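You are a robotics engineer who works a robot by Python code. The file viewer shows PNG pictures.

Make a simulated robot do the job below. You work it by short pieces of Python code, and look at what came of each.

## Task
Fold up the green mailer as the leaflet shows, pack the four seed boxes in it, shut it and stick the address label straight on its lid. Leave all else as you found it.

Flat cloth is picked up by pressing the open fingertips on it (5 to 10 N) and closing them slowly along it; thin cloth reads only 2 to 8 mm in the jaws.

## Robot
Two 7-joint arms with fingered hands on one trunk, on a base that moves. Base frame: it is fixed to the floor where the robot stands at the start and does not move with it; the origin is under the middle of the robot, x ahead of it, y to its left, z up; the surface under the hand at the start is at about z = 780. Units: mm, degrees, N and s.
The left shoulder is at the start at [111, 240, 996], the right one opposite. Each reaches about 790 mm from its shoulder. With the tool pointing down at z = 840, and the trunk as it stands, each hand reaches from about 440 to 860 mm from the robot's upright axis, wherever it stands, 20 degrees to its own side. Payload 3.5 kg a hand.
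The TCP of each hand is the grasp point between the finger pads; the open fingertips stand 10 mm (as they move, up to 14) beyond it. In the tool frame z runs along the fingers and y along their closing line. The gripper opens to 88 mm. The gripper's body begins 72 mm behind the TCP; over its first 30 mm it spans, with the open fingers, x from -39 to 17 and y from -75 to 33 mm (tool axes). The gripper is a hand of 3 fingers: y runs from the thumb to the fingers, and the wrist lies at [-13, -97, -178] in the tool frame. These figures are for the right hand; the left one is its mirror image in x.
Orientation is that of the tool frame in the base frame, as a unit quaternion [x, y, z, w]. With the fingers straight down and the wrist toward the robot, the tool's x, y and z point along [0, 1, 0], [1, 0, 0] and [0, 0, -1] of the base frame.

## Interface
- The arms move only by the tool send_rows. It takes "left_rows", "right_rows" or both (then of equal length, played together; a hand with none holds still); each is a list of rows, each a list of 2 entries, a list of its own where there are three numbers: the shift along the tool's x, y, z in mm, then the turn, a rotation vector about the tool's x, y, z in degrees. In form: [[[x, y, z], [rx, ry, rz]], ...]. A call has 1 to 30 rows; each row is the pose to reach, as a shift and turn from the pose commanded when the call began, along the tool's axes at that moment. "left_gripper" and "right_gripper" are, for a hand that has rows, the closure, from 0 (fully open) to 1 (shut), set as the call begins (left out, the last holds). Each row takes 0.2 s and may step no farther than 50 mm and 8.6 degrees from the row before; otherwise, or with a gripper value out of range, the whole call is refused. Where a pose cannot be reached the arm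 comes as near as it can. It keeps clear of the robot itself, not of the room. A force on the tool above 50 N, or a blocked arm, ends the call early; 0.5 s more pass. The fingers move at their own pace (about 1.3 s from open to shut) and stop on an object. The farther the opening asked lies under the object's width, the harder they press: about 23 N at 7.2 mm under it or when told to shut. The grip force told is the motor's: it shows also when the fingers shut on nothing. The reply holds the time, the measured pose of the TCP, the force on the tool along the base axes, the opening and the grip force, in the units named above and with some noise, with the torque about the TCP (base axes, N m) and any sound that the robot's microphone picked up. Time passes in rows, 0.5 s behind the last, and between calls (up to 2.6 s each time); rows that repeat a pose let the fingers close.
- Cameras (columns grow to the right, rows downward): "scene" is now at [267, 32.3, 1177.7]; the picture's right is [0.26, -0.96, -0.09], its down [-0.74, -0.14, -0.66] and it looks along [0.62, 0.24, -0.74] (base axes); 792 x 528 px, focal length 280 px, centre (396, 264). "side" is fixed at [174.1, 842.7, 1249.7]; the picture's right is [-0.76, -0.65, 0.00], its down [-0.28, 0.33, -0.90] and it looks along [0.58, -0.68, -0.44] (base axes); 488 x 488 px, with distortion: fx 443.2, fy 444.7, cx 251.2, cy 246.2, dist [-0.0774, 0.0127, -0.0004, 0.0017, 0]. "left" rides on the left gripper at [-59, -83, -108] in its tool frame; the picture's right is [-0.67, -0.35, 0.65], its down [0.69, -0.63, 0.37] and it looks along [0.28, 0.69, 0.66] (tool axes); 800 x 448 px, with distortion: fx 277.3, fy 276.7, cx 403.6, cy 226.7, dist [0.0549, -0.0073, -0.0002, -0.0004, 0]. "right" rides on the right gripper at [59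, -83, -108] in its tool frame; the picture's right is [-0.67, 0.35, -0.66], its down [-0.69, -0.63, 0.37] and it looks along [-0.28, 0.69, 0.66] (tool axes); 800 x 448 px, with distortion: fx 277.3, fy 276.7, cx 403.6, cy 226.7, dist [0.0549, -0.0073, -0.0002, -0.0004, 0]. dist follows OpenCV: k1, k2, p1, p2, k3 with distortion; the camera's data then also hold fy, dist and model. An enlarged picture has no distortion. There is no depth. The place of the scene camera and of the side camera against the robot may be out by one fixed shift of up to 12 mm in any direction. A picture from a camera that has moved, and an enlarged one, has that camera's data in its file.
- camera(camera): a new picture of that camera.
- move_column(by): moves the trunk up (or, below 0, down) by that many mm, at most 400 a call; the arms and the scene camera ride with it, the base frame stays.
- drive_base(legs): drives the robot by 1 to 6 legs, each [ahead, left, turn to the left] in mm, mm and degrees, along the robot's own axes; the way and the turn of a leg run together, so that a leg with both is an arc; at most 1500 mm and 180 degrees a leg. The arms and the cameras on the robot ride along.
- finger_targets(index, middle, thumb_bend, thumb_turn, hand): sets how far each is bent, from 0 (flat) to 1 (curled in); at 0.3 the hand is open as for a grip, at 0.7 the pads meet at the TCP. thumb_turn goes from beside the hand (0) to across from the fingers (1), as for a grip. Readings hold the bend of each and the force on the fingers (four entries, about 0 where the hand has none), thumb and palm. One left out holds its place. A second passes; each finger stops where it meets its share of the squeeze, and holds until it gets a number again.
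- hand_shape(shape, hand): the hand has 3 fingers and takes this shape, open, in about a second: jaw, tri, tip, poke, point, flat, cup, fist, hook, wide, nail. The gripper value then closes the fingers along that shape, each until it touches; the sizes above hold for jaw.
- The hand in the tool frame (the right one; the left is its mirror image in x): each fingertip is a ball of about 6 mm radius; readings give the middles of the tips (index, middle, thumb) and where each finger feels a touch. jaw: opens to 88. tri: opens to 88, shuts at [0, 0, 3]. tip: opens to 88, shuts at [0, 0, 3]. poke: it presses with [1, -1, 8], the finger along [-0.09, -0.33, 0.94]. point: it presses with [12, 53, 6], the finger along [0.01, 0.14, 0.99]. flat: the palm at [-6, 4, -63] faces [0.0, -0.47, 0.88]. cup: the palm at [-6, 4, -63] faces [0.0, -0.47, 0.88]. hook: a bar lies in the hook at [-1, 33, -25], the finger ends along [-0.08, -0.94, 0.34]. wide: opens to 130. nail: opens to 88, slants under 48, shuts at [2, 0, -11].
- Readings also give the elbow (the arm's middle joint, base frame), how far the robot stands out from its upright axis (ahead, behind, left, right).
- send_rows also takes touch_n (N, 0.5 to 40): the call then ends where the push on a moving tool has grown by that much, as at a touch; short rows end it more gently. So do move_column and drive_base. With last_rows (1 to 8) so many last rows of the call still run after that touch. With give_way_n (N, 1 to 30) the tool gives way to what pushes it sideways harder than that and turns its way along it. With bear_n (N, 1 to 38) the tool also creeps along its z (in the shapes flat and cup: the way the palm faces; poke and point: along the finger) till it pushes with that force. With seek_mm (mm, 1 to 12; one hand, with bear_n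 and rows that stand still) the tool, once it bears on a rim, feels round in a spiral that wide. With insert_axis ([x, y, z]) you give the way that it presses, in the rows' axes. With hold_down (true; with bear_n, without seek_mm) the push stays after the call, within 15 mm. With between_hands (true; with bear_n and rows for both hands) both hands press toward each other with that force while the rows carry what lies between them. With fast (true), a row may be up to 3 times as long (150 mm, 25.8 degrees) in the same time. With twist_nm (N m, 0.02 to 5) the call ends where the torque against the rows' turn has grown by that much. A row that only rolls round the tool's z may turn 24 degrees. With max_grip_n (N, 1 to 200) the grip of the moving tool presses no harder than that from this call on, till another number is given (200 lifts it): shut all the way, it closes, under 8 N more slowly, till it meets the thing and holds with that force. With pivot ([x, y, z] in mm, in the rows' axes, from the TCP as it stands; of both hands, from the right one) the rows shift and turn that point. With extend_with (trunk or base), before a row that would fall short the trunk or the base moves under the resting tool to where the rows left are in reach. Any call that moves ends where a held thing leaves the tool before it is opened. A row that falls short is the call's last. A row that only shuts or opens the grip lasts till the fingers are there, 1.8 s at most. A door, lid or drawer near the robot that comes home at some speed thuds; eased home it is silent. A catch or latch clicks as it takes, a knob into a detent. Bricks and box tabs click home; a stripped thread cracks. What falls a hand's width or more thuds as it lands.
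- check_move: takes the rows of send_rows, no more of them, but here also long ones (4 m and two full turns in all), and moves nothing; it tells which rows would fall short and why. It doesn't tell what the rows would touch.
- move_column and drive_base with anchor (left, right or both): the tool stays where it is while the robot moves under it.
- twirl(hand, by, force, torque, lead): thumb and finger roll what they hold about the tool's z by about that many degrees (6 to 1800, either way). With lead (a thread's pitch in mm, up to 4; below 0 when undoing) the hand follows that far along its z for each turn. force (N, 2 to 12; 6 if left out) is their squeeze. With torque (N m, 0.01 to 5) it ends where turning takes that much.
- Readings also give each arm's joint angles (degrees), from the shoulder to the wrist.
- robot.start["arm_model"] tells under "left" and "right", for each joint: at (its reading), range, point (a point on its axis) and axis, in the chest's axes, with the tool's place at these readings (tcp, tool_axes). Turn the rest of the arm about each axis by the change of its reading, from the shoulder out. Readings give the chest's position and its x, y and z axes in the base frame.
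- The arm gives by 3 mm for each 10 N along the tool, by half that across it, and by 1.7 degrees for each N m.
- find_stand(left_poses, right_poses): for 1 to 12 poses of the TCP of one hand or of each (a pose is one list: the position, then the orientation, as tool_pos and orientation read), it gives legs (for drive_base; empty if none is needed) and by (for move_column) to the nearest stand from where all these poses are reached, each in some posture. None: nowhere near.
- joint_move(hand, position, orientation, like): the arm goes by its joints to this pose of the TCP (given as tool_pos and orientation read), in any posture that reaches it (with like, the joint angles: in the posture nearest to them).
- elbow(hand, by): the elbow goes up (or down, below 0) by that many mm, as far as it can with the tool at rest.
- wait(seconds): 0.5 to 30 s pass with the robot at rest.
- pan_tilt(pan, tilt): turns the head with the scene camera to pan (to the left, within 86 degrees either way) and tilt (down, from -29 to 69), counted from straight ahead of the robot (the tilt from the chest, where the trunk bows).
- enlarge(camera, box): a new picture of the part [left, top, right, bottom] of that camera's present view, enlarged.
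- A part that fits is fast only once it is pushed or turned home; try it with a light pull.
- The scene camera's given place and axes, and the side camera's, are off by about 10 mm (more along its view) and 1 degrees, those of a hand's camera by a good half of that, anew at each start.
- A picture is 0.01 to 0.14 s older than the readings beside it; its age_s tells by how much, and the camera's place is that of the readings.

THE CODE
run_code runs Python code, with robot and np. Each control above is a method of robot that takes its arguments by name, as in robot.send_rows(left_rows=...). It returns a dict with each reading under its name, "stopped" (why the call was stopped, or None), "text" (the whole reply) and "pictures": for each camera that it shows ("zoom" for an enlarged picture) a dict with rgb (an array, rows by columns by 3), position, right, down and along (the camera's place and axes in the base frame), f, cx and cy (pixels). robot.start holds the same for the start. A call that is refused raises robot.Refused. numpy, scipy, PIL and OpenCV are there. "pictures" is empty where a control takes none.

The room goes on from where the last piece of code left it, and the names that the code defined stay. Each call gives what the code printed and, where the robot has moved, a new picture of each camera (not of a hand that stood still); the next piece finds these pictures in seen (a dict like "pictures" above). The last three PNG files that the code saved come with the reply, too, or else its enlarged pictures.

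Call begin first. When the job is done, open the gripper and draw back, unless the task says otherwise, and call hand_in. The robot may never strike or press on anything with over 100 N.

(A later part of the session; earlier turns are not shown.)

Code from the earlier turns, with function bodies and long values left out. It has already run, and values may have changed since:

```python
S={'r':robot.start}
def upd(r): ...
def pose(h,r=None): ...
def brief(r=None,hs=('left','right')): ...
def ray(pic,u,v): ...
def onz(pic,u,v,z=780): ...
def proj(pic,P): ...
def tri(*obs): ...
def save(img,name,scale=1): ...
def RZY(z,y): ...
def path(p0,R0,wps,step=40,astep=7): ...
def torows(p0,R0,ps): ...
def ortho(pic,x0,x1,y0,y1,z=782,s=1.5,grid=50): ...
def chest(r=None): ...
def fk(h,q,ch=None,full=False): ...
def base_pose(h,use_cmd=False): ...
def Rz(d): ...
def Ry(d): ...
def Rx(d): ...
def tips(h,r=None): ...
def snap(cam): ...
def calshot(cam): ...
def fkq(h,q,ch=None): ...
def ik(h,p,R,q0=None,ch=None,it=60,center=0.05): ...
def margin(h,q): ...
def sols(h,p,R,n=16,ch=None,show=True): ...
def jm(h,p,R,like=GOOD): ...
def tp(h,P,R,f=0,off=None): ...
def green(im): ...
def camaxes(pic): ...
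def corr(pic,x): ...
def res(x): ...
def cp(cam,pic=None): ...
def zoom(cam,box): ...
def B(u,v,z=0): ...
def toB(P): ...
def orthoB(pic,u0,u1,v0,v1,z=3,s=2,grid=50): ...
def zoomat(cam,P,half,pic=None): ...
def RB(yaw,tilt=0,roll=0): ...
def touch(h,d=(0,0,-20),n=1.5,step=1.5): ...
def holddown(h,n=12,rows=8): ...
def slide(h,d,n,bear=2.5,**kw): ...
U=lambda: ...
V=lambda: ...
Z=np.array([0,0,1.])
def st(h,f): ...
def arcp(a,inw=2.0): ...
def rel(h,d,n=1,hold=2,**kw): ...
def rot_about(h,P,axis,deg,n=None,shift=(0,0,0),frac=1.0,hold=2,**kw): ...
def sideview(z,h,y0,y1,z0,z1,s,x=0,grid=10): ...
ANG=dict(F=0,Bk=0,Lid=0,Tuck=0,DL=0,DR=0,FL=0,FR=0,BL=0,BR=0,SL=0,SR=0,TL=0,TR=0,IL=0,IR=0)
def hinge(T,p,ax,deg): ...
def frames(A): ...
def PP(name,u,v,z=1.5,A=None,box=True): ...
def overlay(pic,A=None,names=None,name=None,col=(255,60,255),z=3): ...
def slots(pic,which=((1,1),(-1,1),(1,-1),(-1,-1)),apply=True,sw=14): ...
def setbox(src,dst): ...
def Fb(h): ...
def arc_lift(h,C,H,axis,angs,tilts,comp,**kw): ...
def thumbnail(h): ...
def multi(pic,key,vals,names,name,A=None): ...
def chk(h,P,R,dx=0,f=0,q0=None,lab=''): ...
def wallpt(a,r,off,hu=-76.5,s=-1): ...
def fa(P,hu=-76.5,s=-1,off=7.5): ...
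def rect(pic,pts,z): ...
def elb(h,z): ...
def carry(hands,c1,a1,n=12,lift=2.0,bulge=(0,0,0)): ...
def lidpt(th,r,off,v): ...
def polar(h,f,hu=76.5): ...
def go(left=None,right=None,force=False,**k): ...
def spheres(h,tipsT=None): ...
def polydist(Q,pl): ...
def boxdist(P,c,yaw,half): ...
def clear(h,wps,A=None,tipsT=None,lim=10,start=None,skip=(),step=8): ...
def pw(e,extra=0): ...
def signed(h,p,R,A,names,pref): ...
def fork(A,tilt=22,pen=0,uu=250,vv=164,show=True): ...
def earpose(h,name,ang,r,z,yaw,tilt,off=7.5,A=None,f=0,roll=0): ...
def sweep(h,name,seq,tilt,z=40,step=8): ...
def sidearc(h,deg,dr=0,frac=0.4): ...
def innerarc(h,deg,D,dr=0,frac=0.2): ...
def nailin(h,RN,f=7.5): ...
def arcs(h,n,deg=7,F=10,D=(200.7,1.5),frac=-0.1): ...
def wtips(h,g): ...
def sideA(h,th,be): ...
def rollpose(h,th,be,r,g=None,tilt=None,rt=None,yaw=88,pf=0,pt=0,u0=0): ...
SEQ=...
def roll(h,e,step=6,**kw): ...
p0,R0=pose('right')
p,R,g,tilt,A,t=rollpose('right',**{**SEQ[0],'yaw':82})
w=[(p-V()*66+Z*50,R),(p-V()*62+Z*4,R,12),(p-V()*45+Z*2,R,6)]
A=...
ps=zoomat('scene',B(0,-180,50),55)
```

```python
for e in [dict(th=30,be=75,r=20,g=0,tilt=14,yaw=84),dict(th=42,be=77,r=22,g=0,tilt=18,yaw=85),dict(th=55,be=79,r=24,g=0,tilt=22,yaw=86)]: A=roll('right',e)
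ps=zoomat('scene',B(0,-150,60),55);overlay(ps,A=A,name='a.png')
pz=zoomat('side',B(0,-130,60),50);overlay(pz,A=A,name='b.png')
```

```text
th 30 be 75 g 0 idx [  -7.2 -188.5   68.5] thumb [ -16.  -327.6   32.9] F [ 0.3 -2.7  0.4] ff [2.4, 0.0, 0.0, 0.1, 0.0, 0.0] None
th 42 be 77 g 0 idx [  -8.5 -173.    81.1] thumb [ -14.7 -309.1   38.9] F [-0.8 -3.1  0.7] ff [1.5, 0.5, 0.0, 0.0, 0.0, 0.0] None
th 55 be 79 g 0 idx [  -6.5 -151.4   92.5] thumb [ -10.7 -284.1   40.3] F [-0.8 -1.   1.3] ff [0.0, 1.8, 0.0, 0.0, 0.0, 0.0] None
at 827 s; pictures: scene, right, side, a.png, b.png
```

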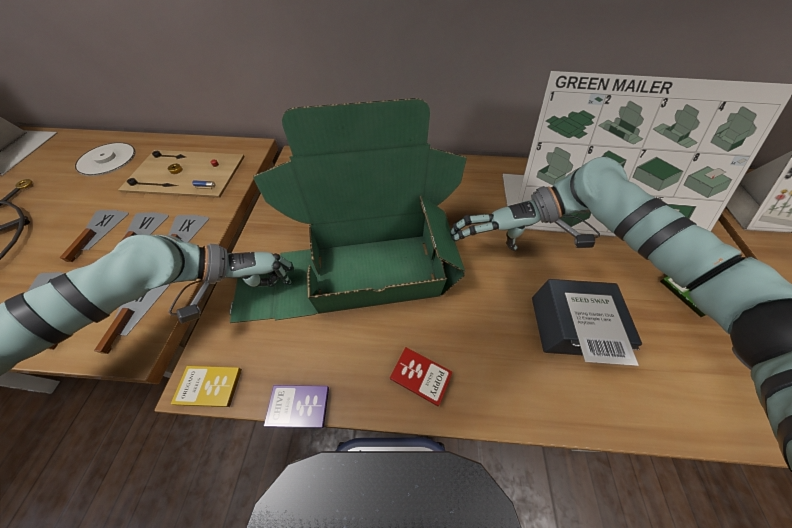

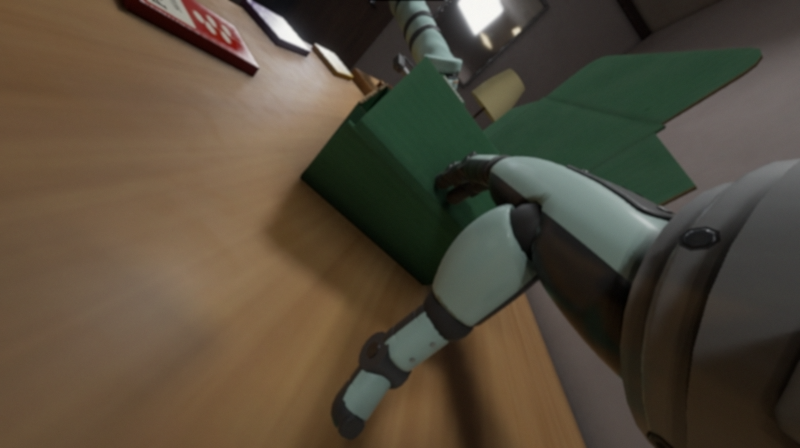

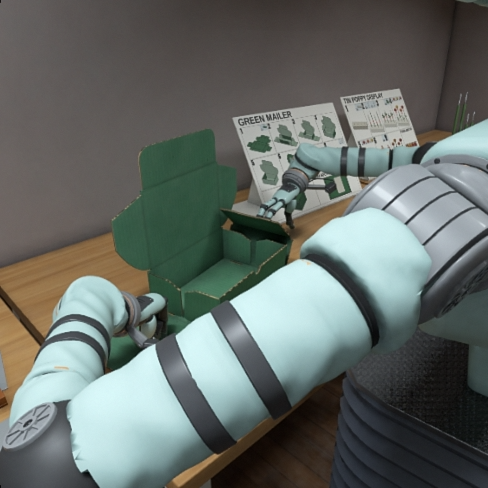

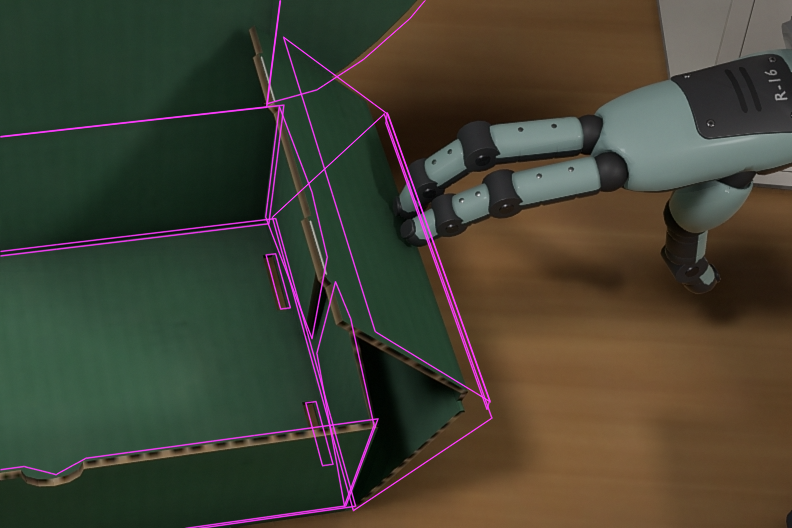

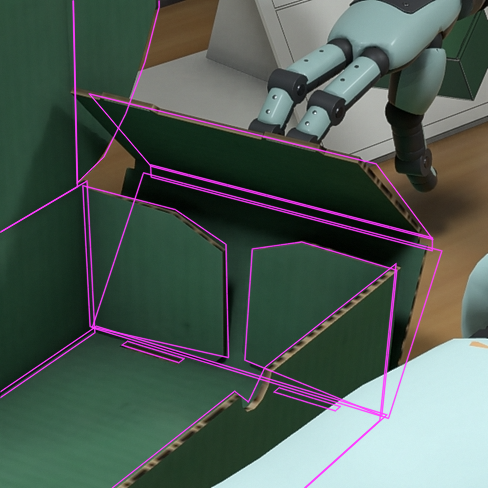

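```python
for e in [dict(th=66,be=80,r=27,g=0.15,tilt=26,yaw=87),dict(th=76,be=81,r=31,g=0.3,tilt=28,yaw=88),dict(th=85,be=83,r=37,g=0.42,tilt=29,yaw=88)]: A=roll('right',e)
ps=zoomat('scene',B(0,-120,60),55);overlay(ps,A=A,name='a.png')
pz=zoomat('side',B(0,-110,60),50);overlay(pz,A=A,name='b.png')
```

```text
!! low elbow right [477.3, -137.1, 981.8]
th 66 be 80 g 0.15 idx [  -8.5 -135.5   98.2] thumb [  -9.6 -244.6   46.4] F [ 0.3 -1.2 -0.3] ff [0.0, 1.1, 0.0, 0.0, 0.0, 0.0] None
   !! low elbow right [483.5, -125.1, 975.5]
th 76 be 81 g 0.3 idx [  -7.1 -109.5  101. ] thumb [  -4.8 -199.8   53.2] F [ 0.2 -0.9  0.5] ff [0.0, 0.9, 0.1, 0.0, 0.0, 0.0] None
   !! low elbow right [488.7, -114.8, 973.1]
th 85 be 83 g 0.42 idx [ -7.7 -86.4 103.3] thumb [  -4.2 -166.3   56.9] F [-0.1 -1.5  0.3] ff [0.0, 1.0, 0.0, 0.0, 0.0, 0.0] None
at 833 s; pictures: scene, right, side, a.png, b.png
```

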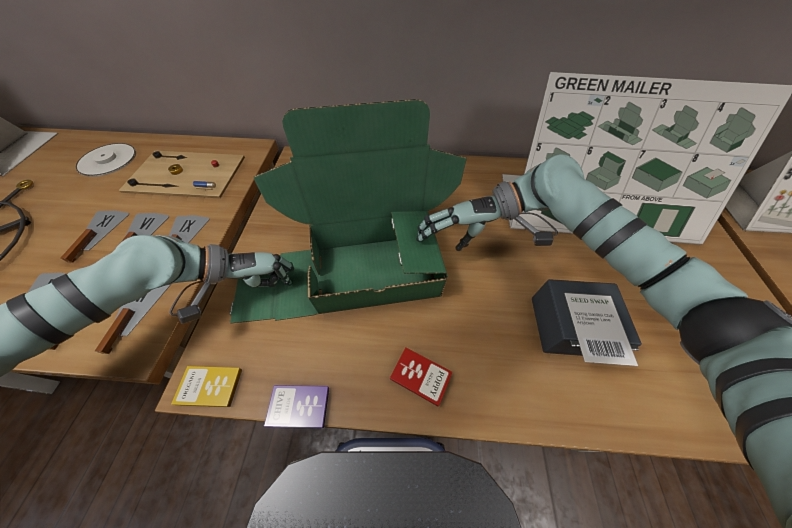

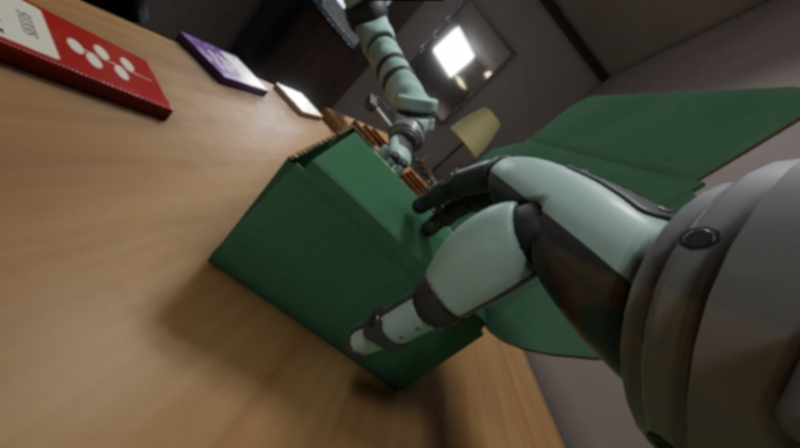

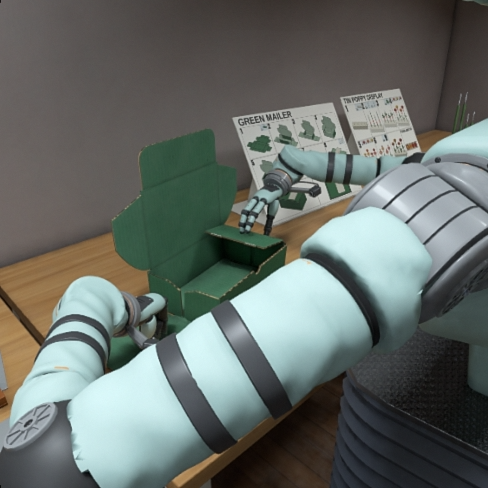

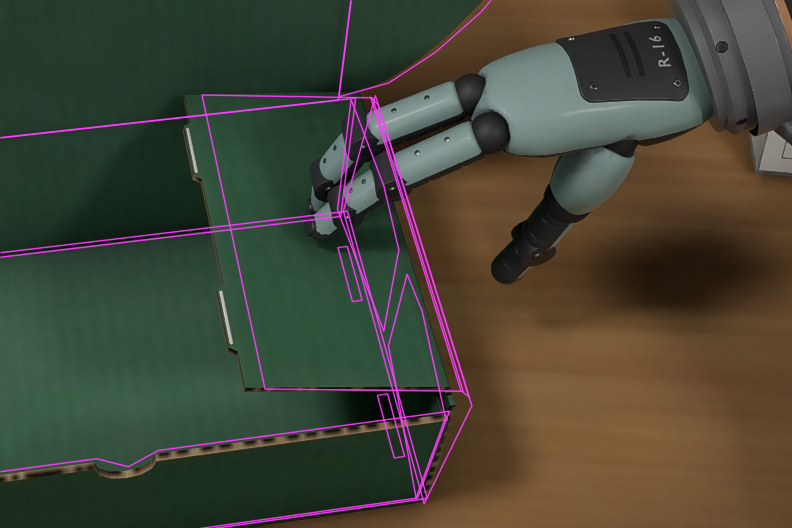

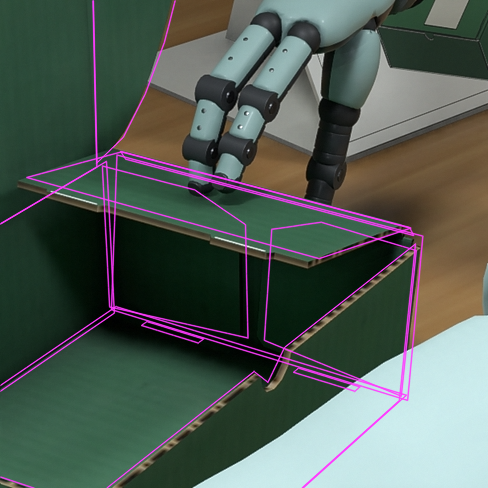

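```python
for e in [dict(th=90,be=86,r=45,g=0.5,tilt=27),dict(th=90,be=97,r=50,rt=54,pt=-3),dict(th=90,be=110,r=52,rt=52,pt=-1),dict(th=90,be=123,r=52,rt=48,pt=0)]:
    A=roll('right',e,step=4)
    if abs(Fb('right')[1])>9: break
ps=zoomat('scene',B(0,-100,50),50);overlay(ps,A=A,name='a.png')
pz=zoomat('side',B(0,-100,50),45);overlay(pz,A=A,name='b.png')
```

```text
!! low elbow right [494.1, -107.3, 967.3]
th 90 be 86 g 0.5 idx [ -7.  -68.6  94.1] thumb [  -5.5 -138.3   58.7] F [-0.1  0.1  1.1] ff [0.3, 0.9, 0.0, 0.1, 0.1, 0.1] None
   !! low elbow right [497.3, -104.7, 974.3]
th 90 be 97 g 0.53 idx [ -6.6 -64.6  84.2] thumb [  -4.  -134.5   52.9] F [-0.7 -0.3  1.5] ff [0.0, 1.2, 0.1, 0.0, 0.0, 0.0] None
   !! low elbow right [507.8, -102.7, 984.2]
th 90 be 110 g 0.56 idx [ -7.1 -63.8  72.8] thumb [  -4.  -133.    54.9] F [-0.4  0.6  1. ] ff [0.1, 1.3, 0.0, 0.0, 0.0, 0.0] None
th 90 be 123 g 0.61 idx [ -8.4 -65.4  59.8] thumb [  -5.2 -127.9   49.7] F [-1.   1.   2.3] ff [0.5, 0.8, 0.0, 0.0, 0.0, 0.0] None
at 838 s; pictures: scene, right, side, a.png, b.png
```

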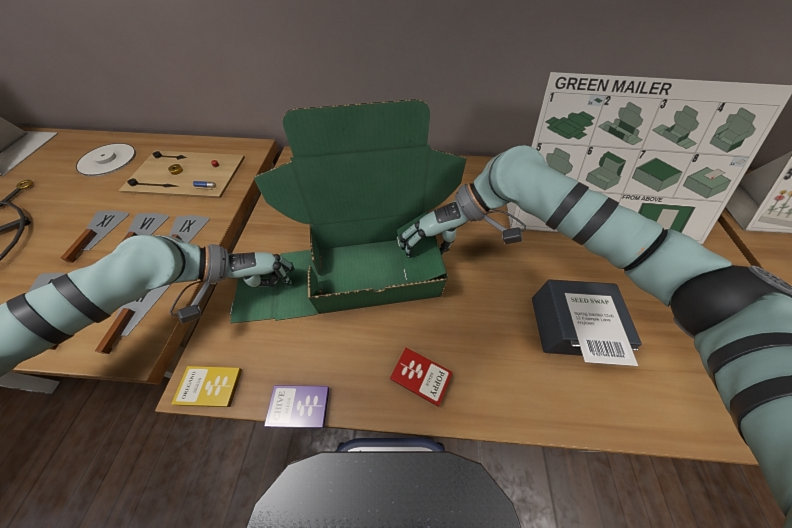

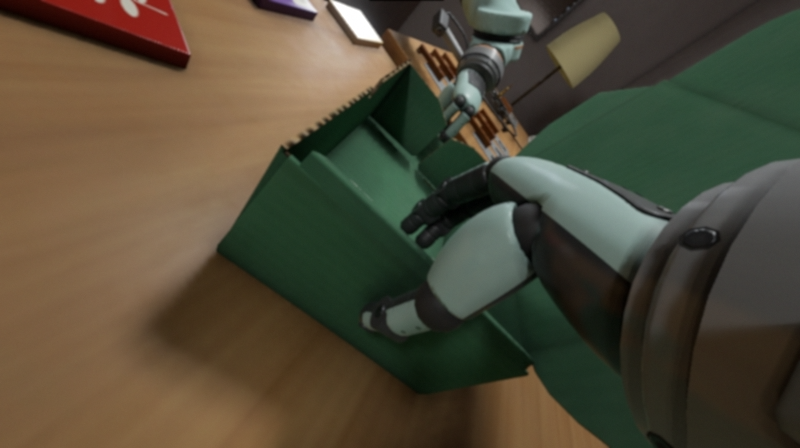

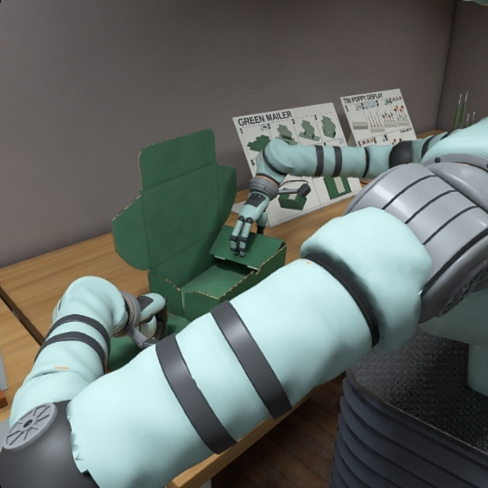

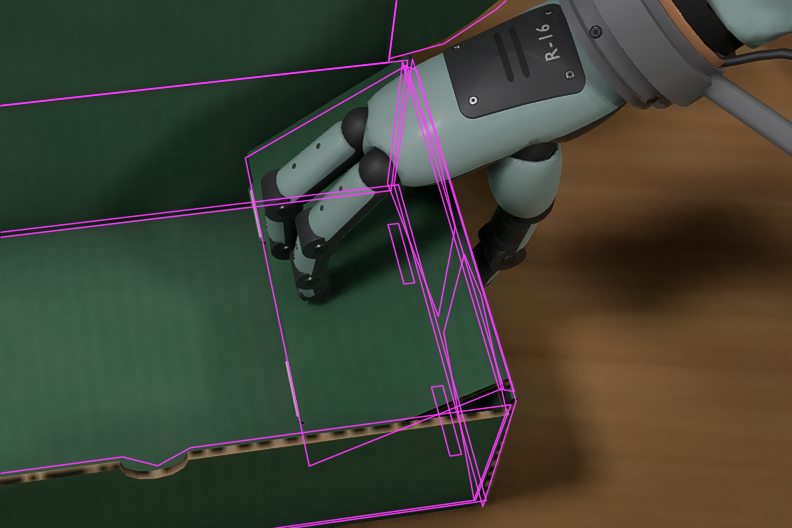

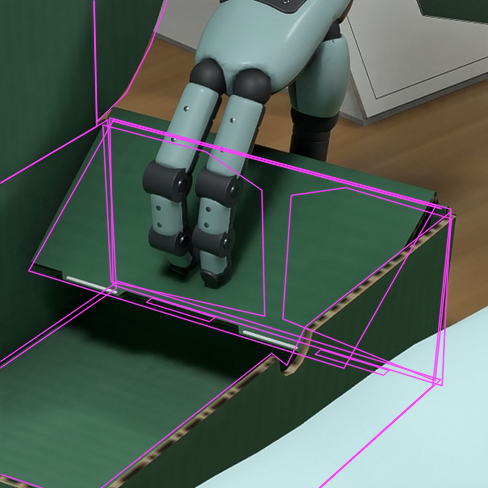

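```python
for e in [dict(th=90,be=136,r=52,rt=42,pt=0.5),dict(th=90,be=148,r=51,rt=35,pt=1),dict(th=90,be=158,r=50,rt=30,pt=1),dict(th=90,be=166,r=49,rt=28,pt=1)]:
    A=roll('right',e,step=4)
    if abs(Fb('right')[1])>9: break
print(S['r']['right_touch'],S['r']['right_grip_force'])
ps=zoomat('scene',B(0,-100,30),40);overlay(ps,A=A,name='a.png',names=['IR'])
pz=zoomat('side',B(20,-100,30),35);save(pz['rgb'],'b.png',1.6)
```

```text
th 90 be 136 g 0.67 idx [ -6.2 -78.9  46.1] thumb [  -2.9 -128.5   42.6] F [-0.2 -1.   3.2] ff [1.3, 0.4, 0.1, 0.0, 2.7, 0.0] None
th 90 be 148 g 0.74 idx [ -6.2 -83.4  41.9] thumb [  -3.  -126.5   39.5] F [ 1.  -2.6  3.4] ff [1.3, 0.3, 0.1, 0.0, 3.4, 0.0] None
th 90 be 158 g 0.8 idx [ -9.5 -96.2  36. ] thumb [  -4.7 -126.7   33.8] F [-0.5 -7.   6. ] ff [1.9, 0.0, 0.0, 0.1, 8.7, 0.0] None
th 90 be 166 g 0.84 idx [ -5.  -97.7  33.7] thumb [  -2.7 -126.1   31.4] F [-0.4 -6.9  4. ] ff [4.2, 1.0, 0.1, 0.1, 12.6, 0.1] None
[[4.9, 9.3, 1.1], [-8.5, 10.2, 2.1], [1.0, -10.5, 2.0]] 12.9
at 843 s; pictures: scene, right, side, a.png, b.png
```

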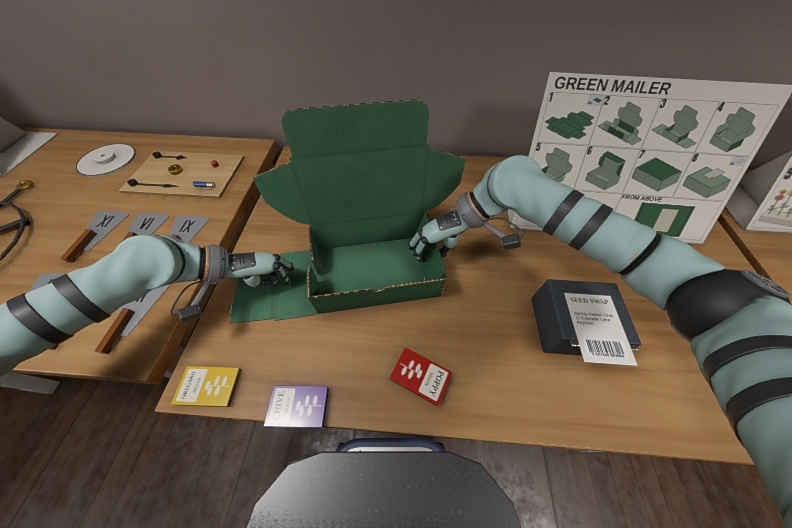

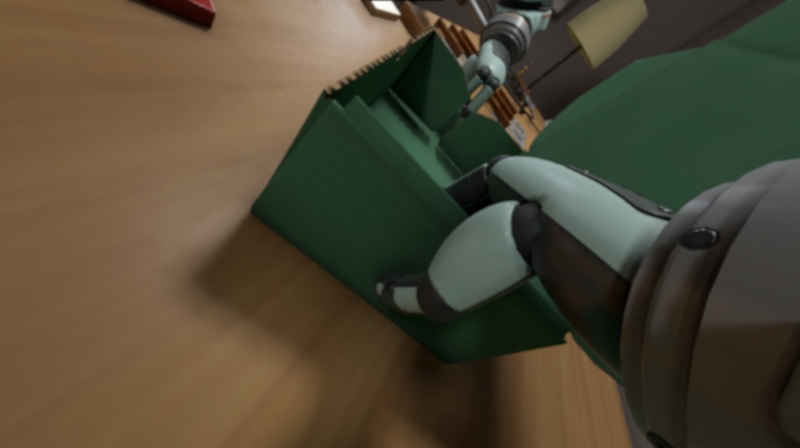

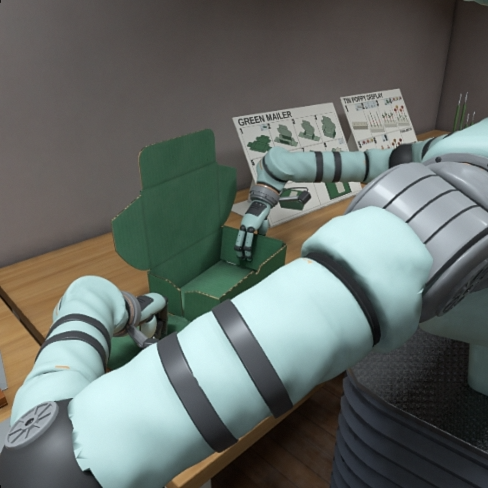

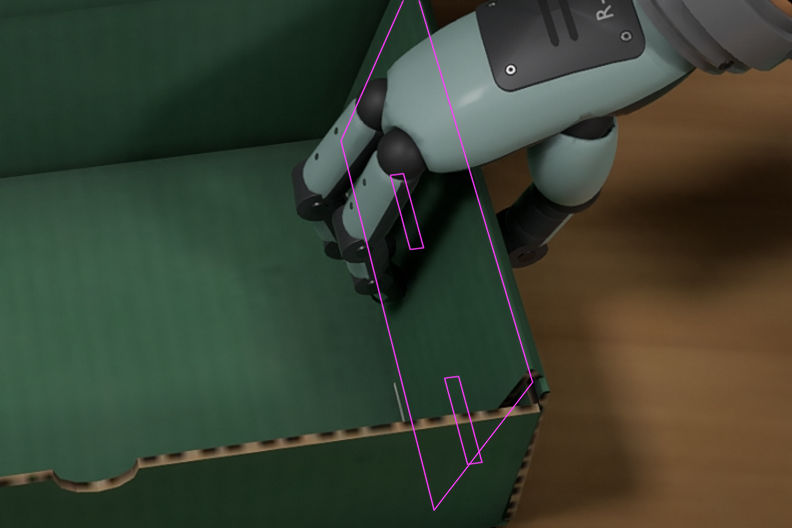

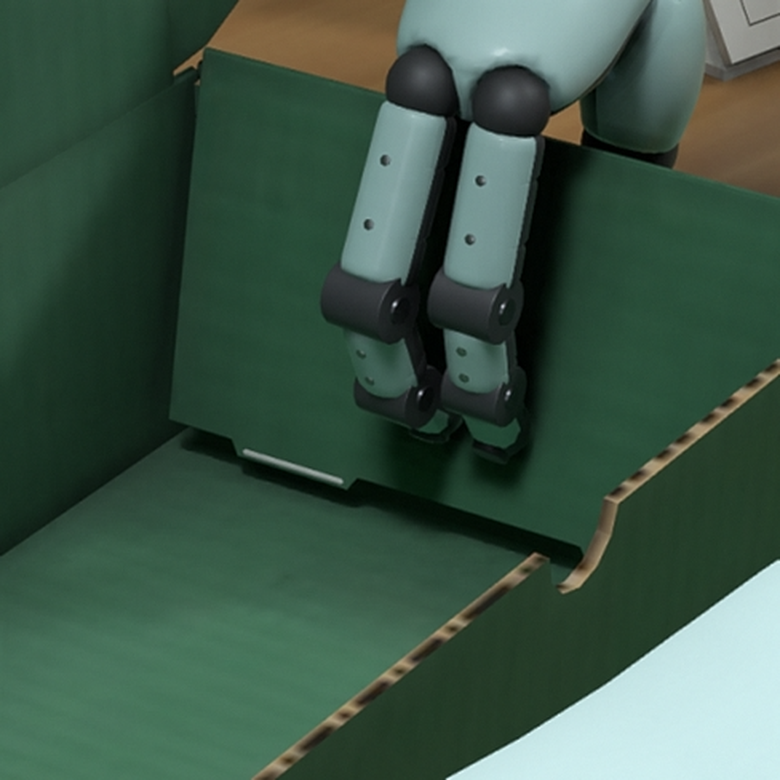

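```python
def show(h):
    r=S['r'];T=toB(tips(h));ex=[l for l in r['text'].split('\n') if 'sound' in l or 'click' in l or 'heard' in l]
    print('idx',T[0],'thumb',T[2],'F',Fb(h),'ff',r[h+'_finger forces'],'gap',r[h+'_finger_gap'],'g',r[h+'_grip_force'],ex)
rel('right',[0,-3,0.5],3);show('right')
rel('right',[0,-3,0],3,right_gripper=0.89,max_grip_n=18);show('right')
rel('right',[0,-2.5,0],3,right_gripper=0.94);show('right')
pz=zoomat('side',B(20,-100,30),35);save(pz['rgb'],'b.png',1.6)
```

```text
idx [ -5.7 -97.6  32.8] thumb [  -2.2 -126.8   29.6] F [-2.   0.2  1.8] ff [1.7, 0.9, 0.0, 0.0, 3.7, 0.1] gap 20.9 g 2.8 []
idx [  -8.7 -102.7   30.3] thumb [  -3.4 -127.8   29.1] F [0.  0.8 0.4] ff [4.0, 2.2, 0.1, 0.0, 6.5, 0.0] gap 16.3 g 7.4 []
idx [  -5.9 -106.6   32.8] thumb [  -3.2 -126.1   31.1] F [-0.6  1.2  0. ] ff [8.8, 5.2, 0.1, 0.0, 12.5, 0.0] gap 14.0 g 18.0 []
at 847 s; pictures: scene, right, side, b.png
```

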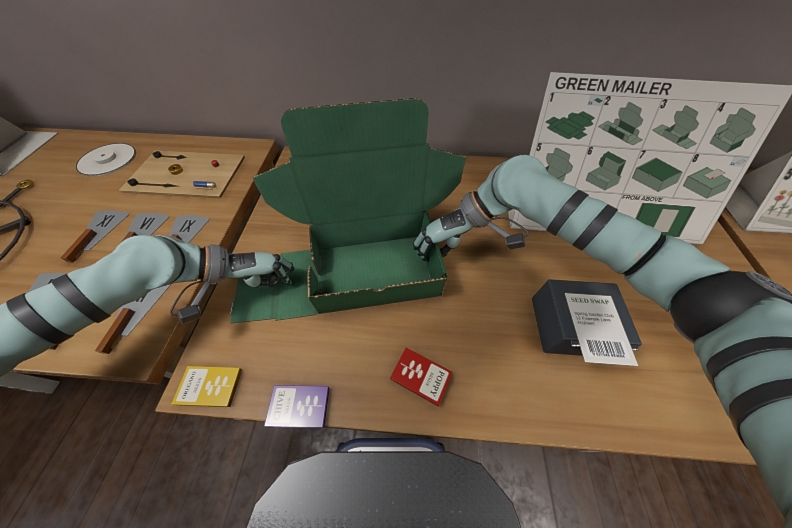

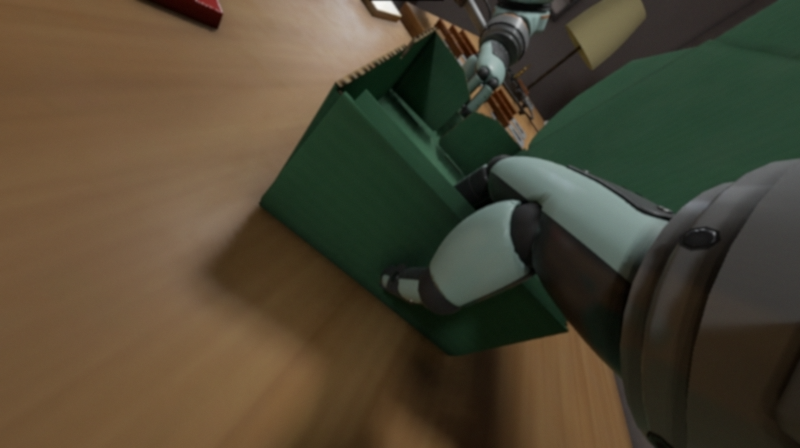

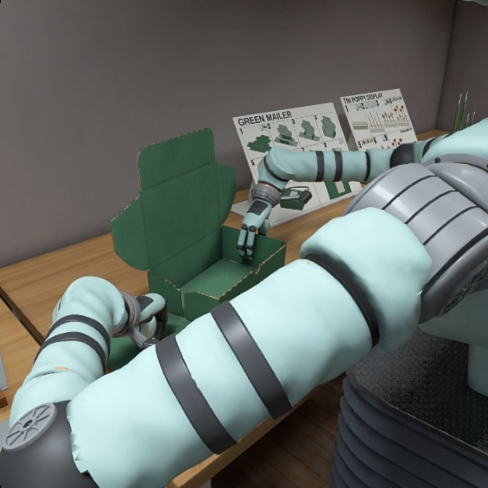

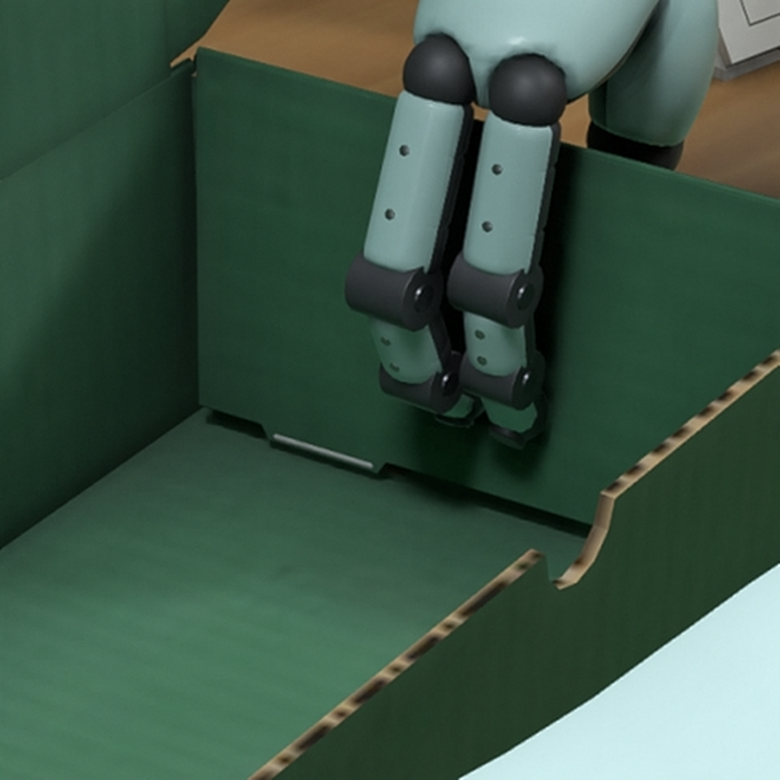

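```python
rel('right',[0,-0.5,0],2,hold=4,right_gripper=1.0,max_grip_n=26);show('right')
print(S['r']['text'][-400:])
pz=zoomat('side',B(40,-112,5),14);save(pz['rgb'],'b.png',1.6)
ps=zoomat('scene',B(20,-112,20),22);overlay(ps,A=sideA('right',90,180),name='a.png',names=['IR'])
pl=zoomat('left',B(0,-112,20),40);save(pl['rgb'],'c.png')
```

```text
idx [  -8.4 -108.5   32.7] thumb [  -3.  -126.5   32.4] F [ 2.3  2.2 -0.3] ff [12.3, 7.0, 0.0, 0.1, 17.1, 0.0] gap 10.5 g 23.1 []
-76.9, -39.6]
right_elbow: [510.3, -100.9, 993.8]
right joints allow a turn about the tool's z of: [140.0, -200.0]
trunk travel left (down, up): [-188.0, 266.0]
robot x, y, heading: [194.8, 286.0, -0.3]
stands out: [608.0, 233.0, 568.0, 459.0]
chest position: [220.4, 285.1, 1109.4]
chest axes: [[0.9822, -0.008, -0.1877], [0.0082, 1.0, 0.0001], [0.1877, -0.0017, 0.9822]]
head pan, tilt: [0.1, 45.1]
at 849 s; pictures: scene, right, side, b.png, a.png, c.png
```

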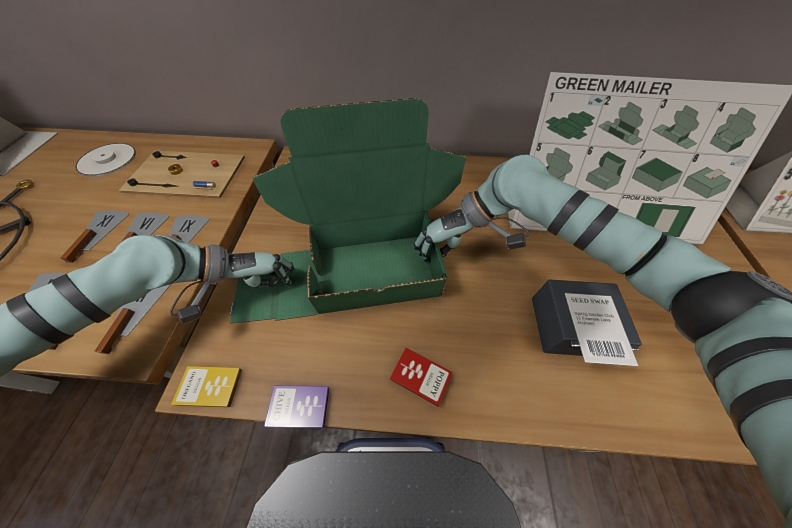

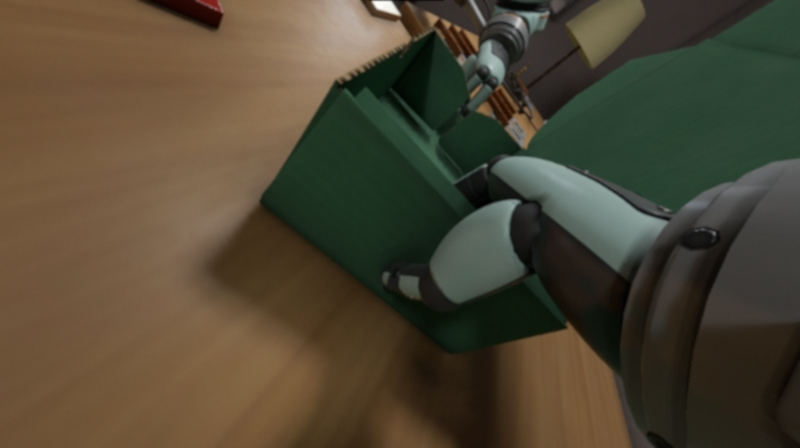

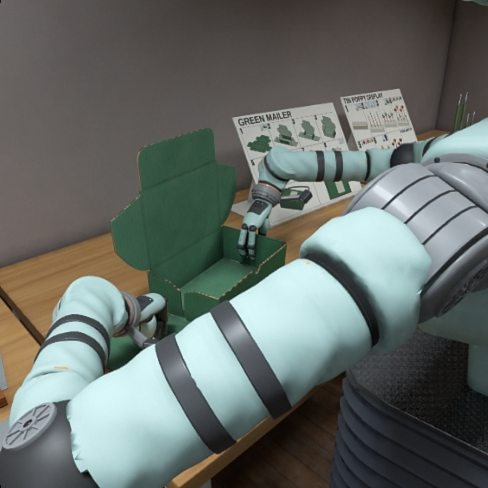

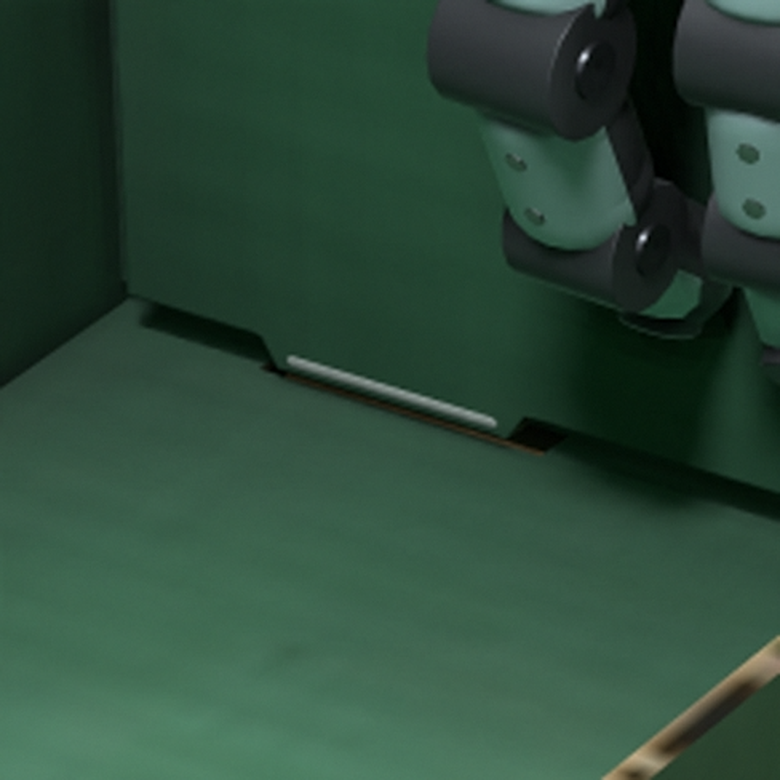

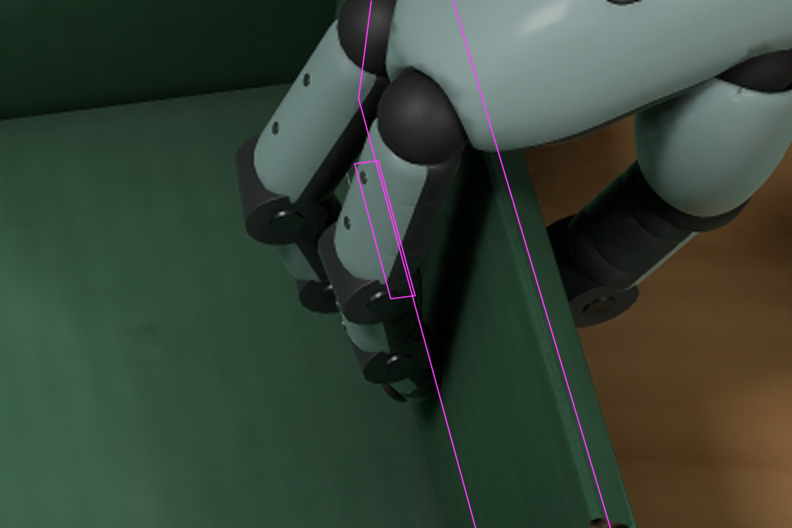

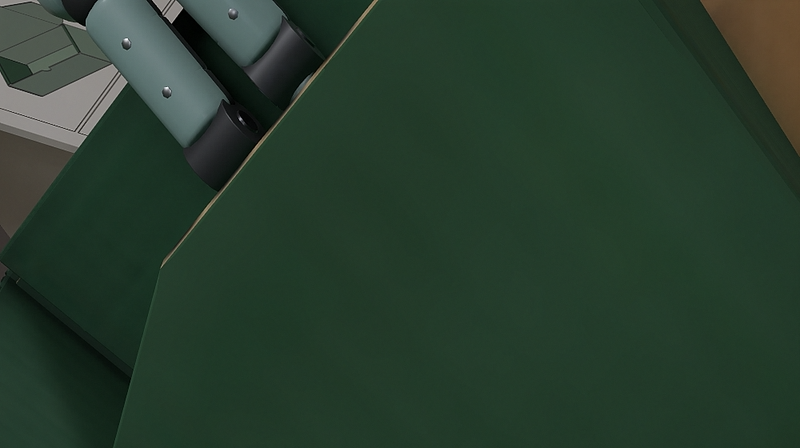

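```python
for i in range(3):
    rel('right',[0,0,-3],3);show('right')
    t=S['r']['text']
    if 'click' in t: break
print([l for l in t.split('\n') if not l.startswith(('left_','right_'))])
pz=zoomat('side',B(40,-112,5),14);save(pz['rgb'],'b.png',1.6)
```

```text
idx [  -5.1 -109.5   30.8] thumb [  -3.6 -124.4   29.3] F [-2.  -1.1  0. ] ff [12.7, 6.8, 0.0, 0.0, 19.6, 0.1] gap 10.8 g 22.9 []
idx [  -4.3 -109.6   29.3] thumb [  -2.8 -124.5   27.8] F [-1.5 -0.4  5.6] ff [12.4, 6.8, 0.1, 0.0, 19.2, 0.0] gap 10.4 g 23.0 []
idx [  -4.5 -109.6   28.8] thumb [  -1.7 -125.4   27.2] F [-2.9 -0.6 10.7] ff [13.3, 7.2, 0.1, 0.0, 21.0, 0.1] gap 10.5 g 22.6 []
['time_s: 853.0', "right joints allow a turn about the tool's z of: [140.0, -200.0]", 'trunk travel left (down, up): [-188.0, 266.0]', 'robot x, y, heading: [194.8, 286.0, -0.3]', 'stands out: [607.0, 233.0, 567.0, 457.0]', 'chest position: [219.8, 285.3, 1110.4]', 'chest axes: [[0.9825, -0.0081, -0.186], [0.0083, 1.0, 0.0003], [0.186, -0.0018, 0.9826]]', 'head pan, tilt: [0.1, 45.1]']
at 853 s; pictures: scene, right, side, b.png
```

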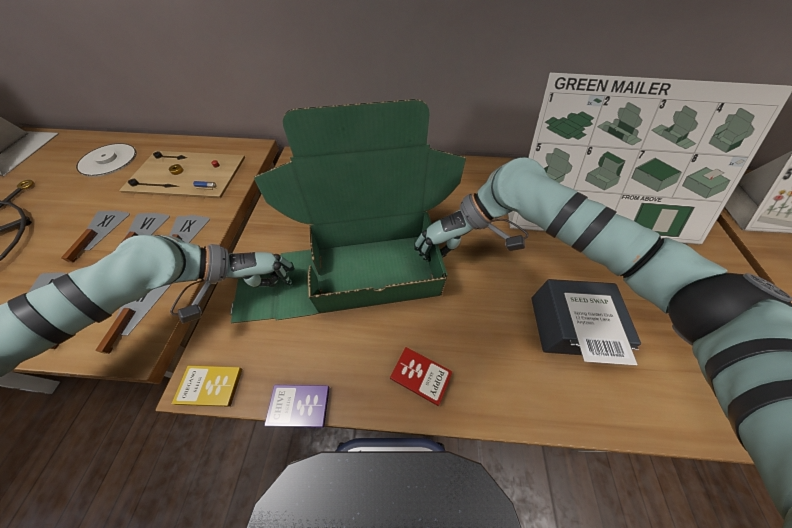

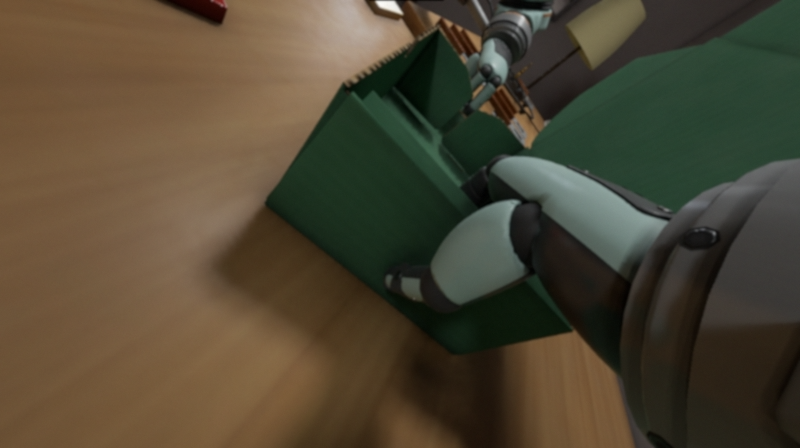

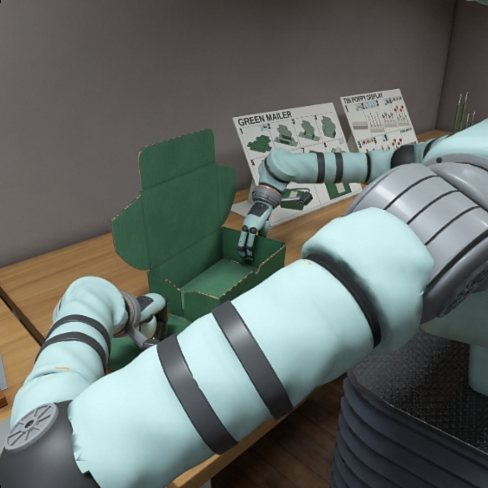

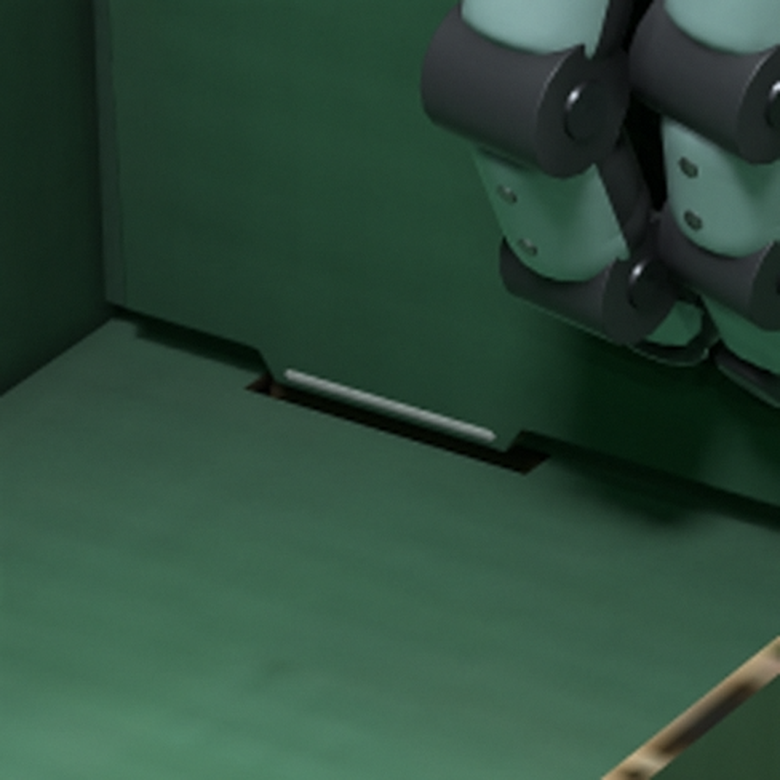

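```python
for i in range(6):
    rel('right',[0,0,-3.5],3);show('right');print('   ',S['r']['right_touch'])
    t=S['r']['text']
    if 'click' in t or Fb('right')[2]>26 or toB(tips('right'))[:,2].min()<13: break
pz=zoomat('side',B(40,-112,5),14);save(pz['rgb'],'b.png',1.6)
pz=zoomat('side',B(0,-112,50),40);save(pz['rgb'],'c.png',1.6)
```

```text
idx [  -4.7 -108.4   27.9] thumb [  -1.6 -124.    27. ] F [-2.9 -1.4 17.7] ff [13.5, 7.8, 0.0, 0.0, 22.3, 0.0] gap 11.3 g 22.8 []
    [[3.5, 4.9, 0.9], [-9.3, 5.4, 0.4], [-0.6, -5.2, 0.5]]
idx [  -6.6 -109.3   26.6] thumb [  -2.6 -125.2   26.8] F [ 0.6 -5.  21.9] ff [14.2, 6.2, 0.0, 0.0, 24.7, 0.0] gap 11.8 g 23.9 []
    [[5.5, 6.2, 1.0], [-9.2, 5.5, 0.9], [-0.2, -3.6, 1.2]]
idx [  -7.2 -109.7   24.1] thumb [  -1.7 -126.    24.6] F [ 2.3 -4.5 24.1] ff [14.2, 6.4, 0.0, 0.1, 25.9, 0.1] gap 11.9 g 23.0 []
    [[4.5, 7.0, 0.8], [-9.8, 5.8, 0.8], [0.3, -2.9, 0.9]]
idx [  -6.  -108.2   21.1] thumb [  -1.5 -123.4   21.2] F [-0.5 -4.1 23.5] ff [14.4, 6.5, 0.0, 0.0, 25.6, 0.1] gap 11.6 g 23.1 []
    [[4.3, 6.3, 1.5], [-10.0, 5.8, 0.7], [0.2, -3.2, 0.7]]
idx [  -6.3 -109.    19.3] thumb [  -1.2 -125.4   19.5] F [ 1.  -5.4 28.4] ff [14.0, 6.1, 0.0, 0.1, 25.9, 5.4] gap 11.6 g 22.8 []
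    [[3.7, 5.7, 0.8], [-10.0, 5.7, 1.3], [-1.7, -2.4, 0.7]]
at 859 s; pictures: scene, right, side, b.png, c.png
```

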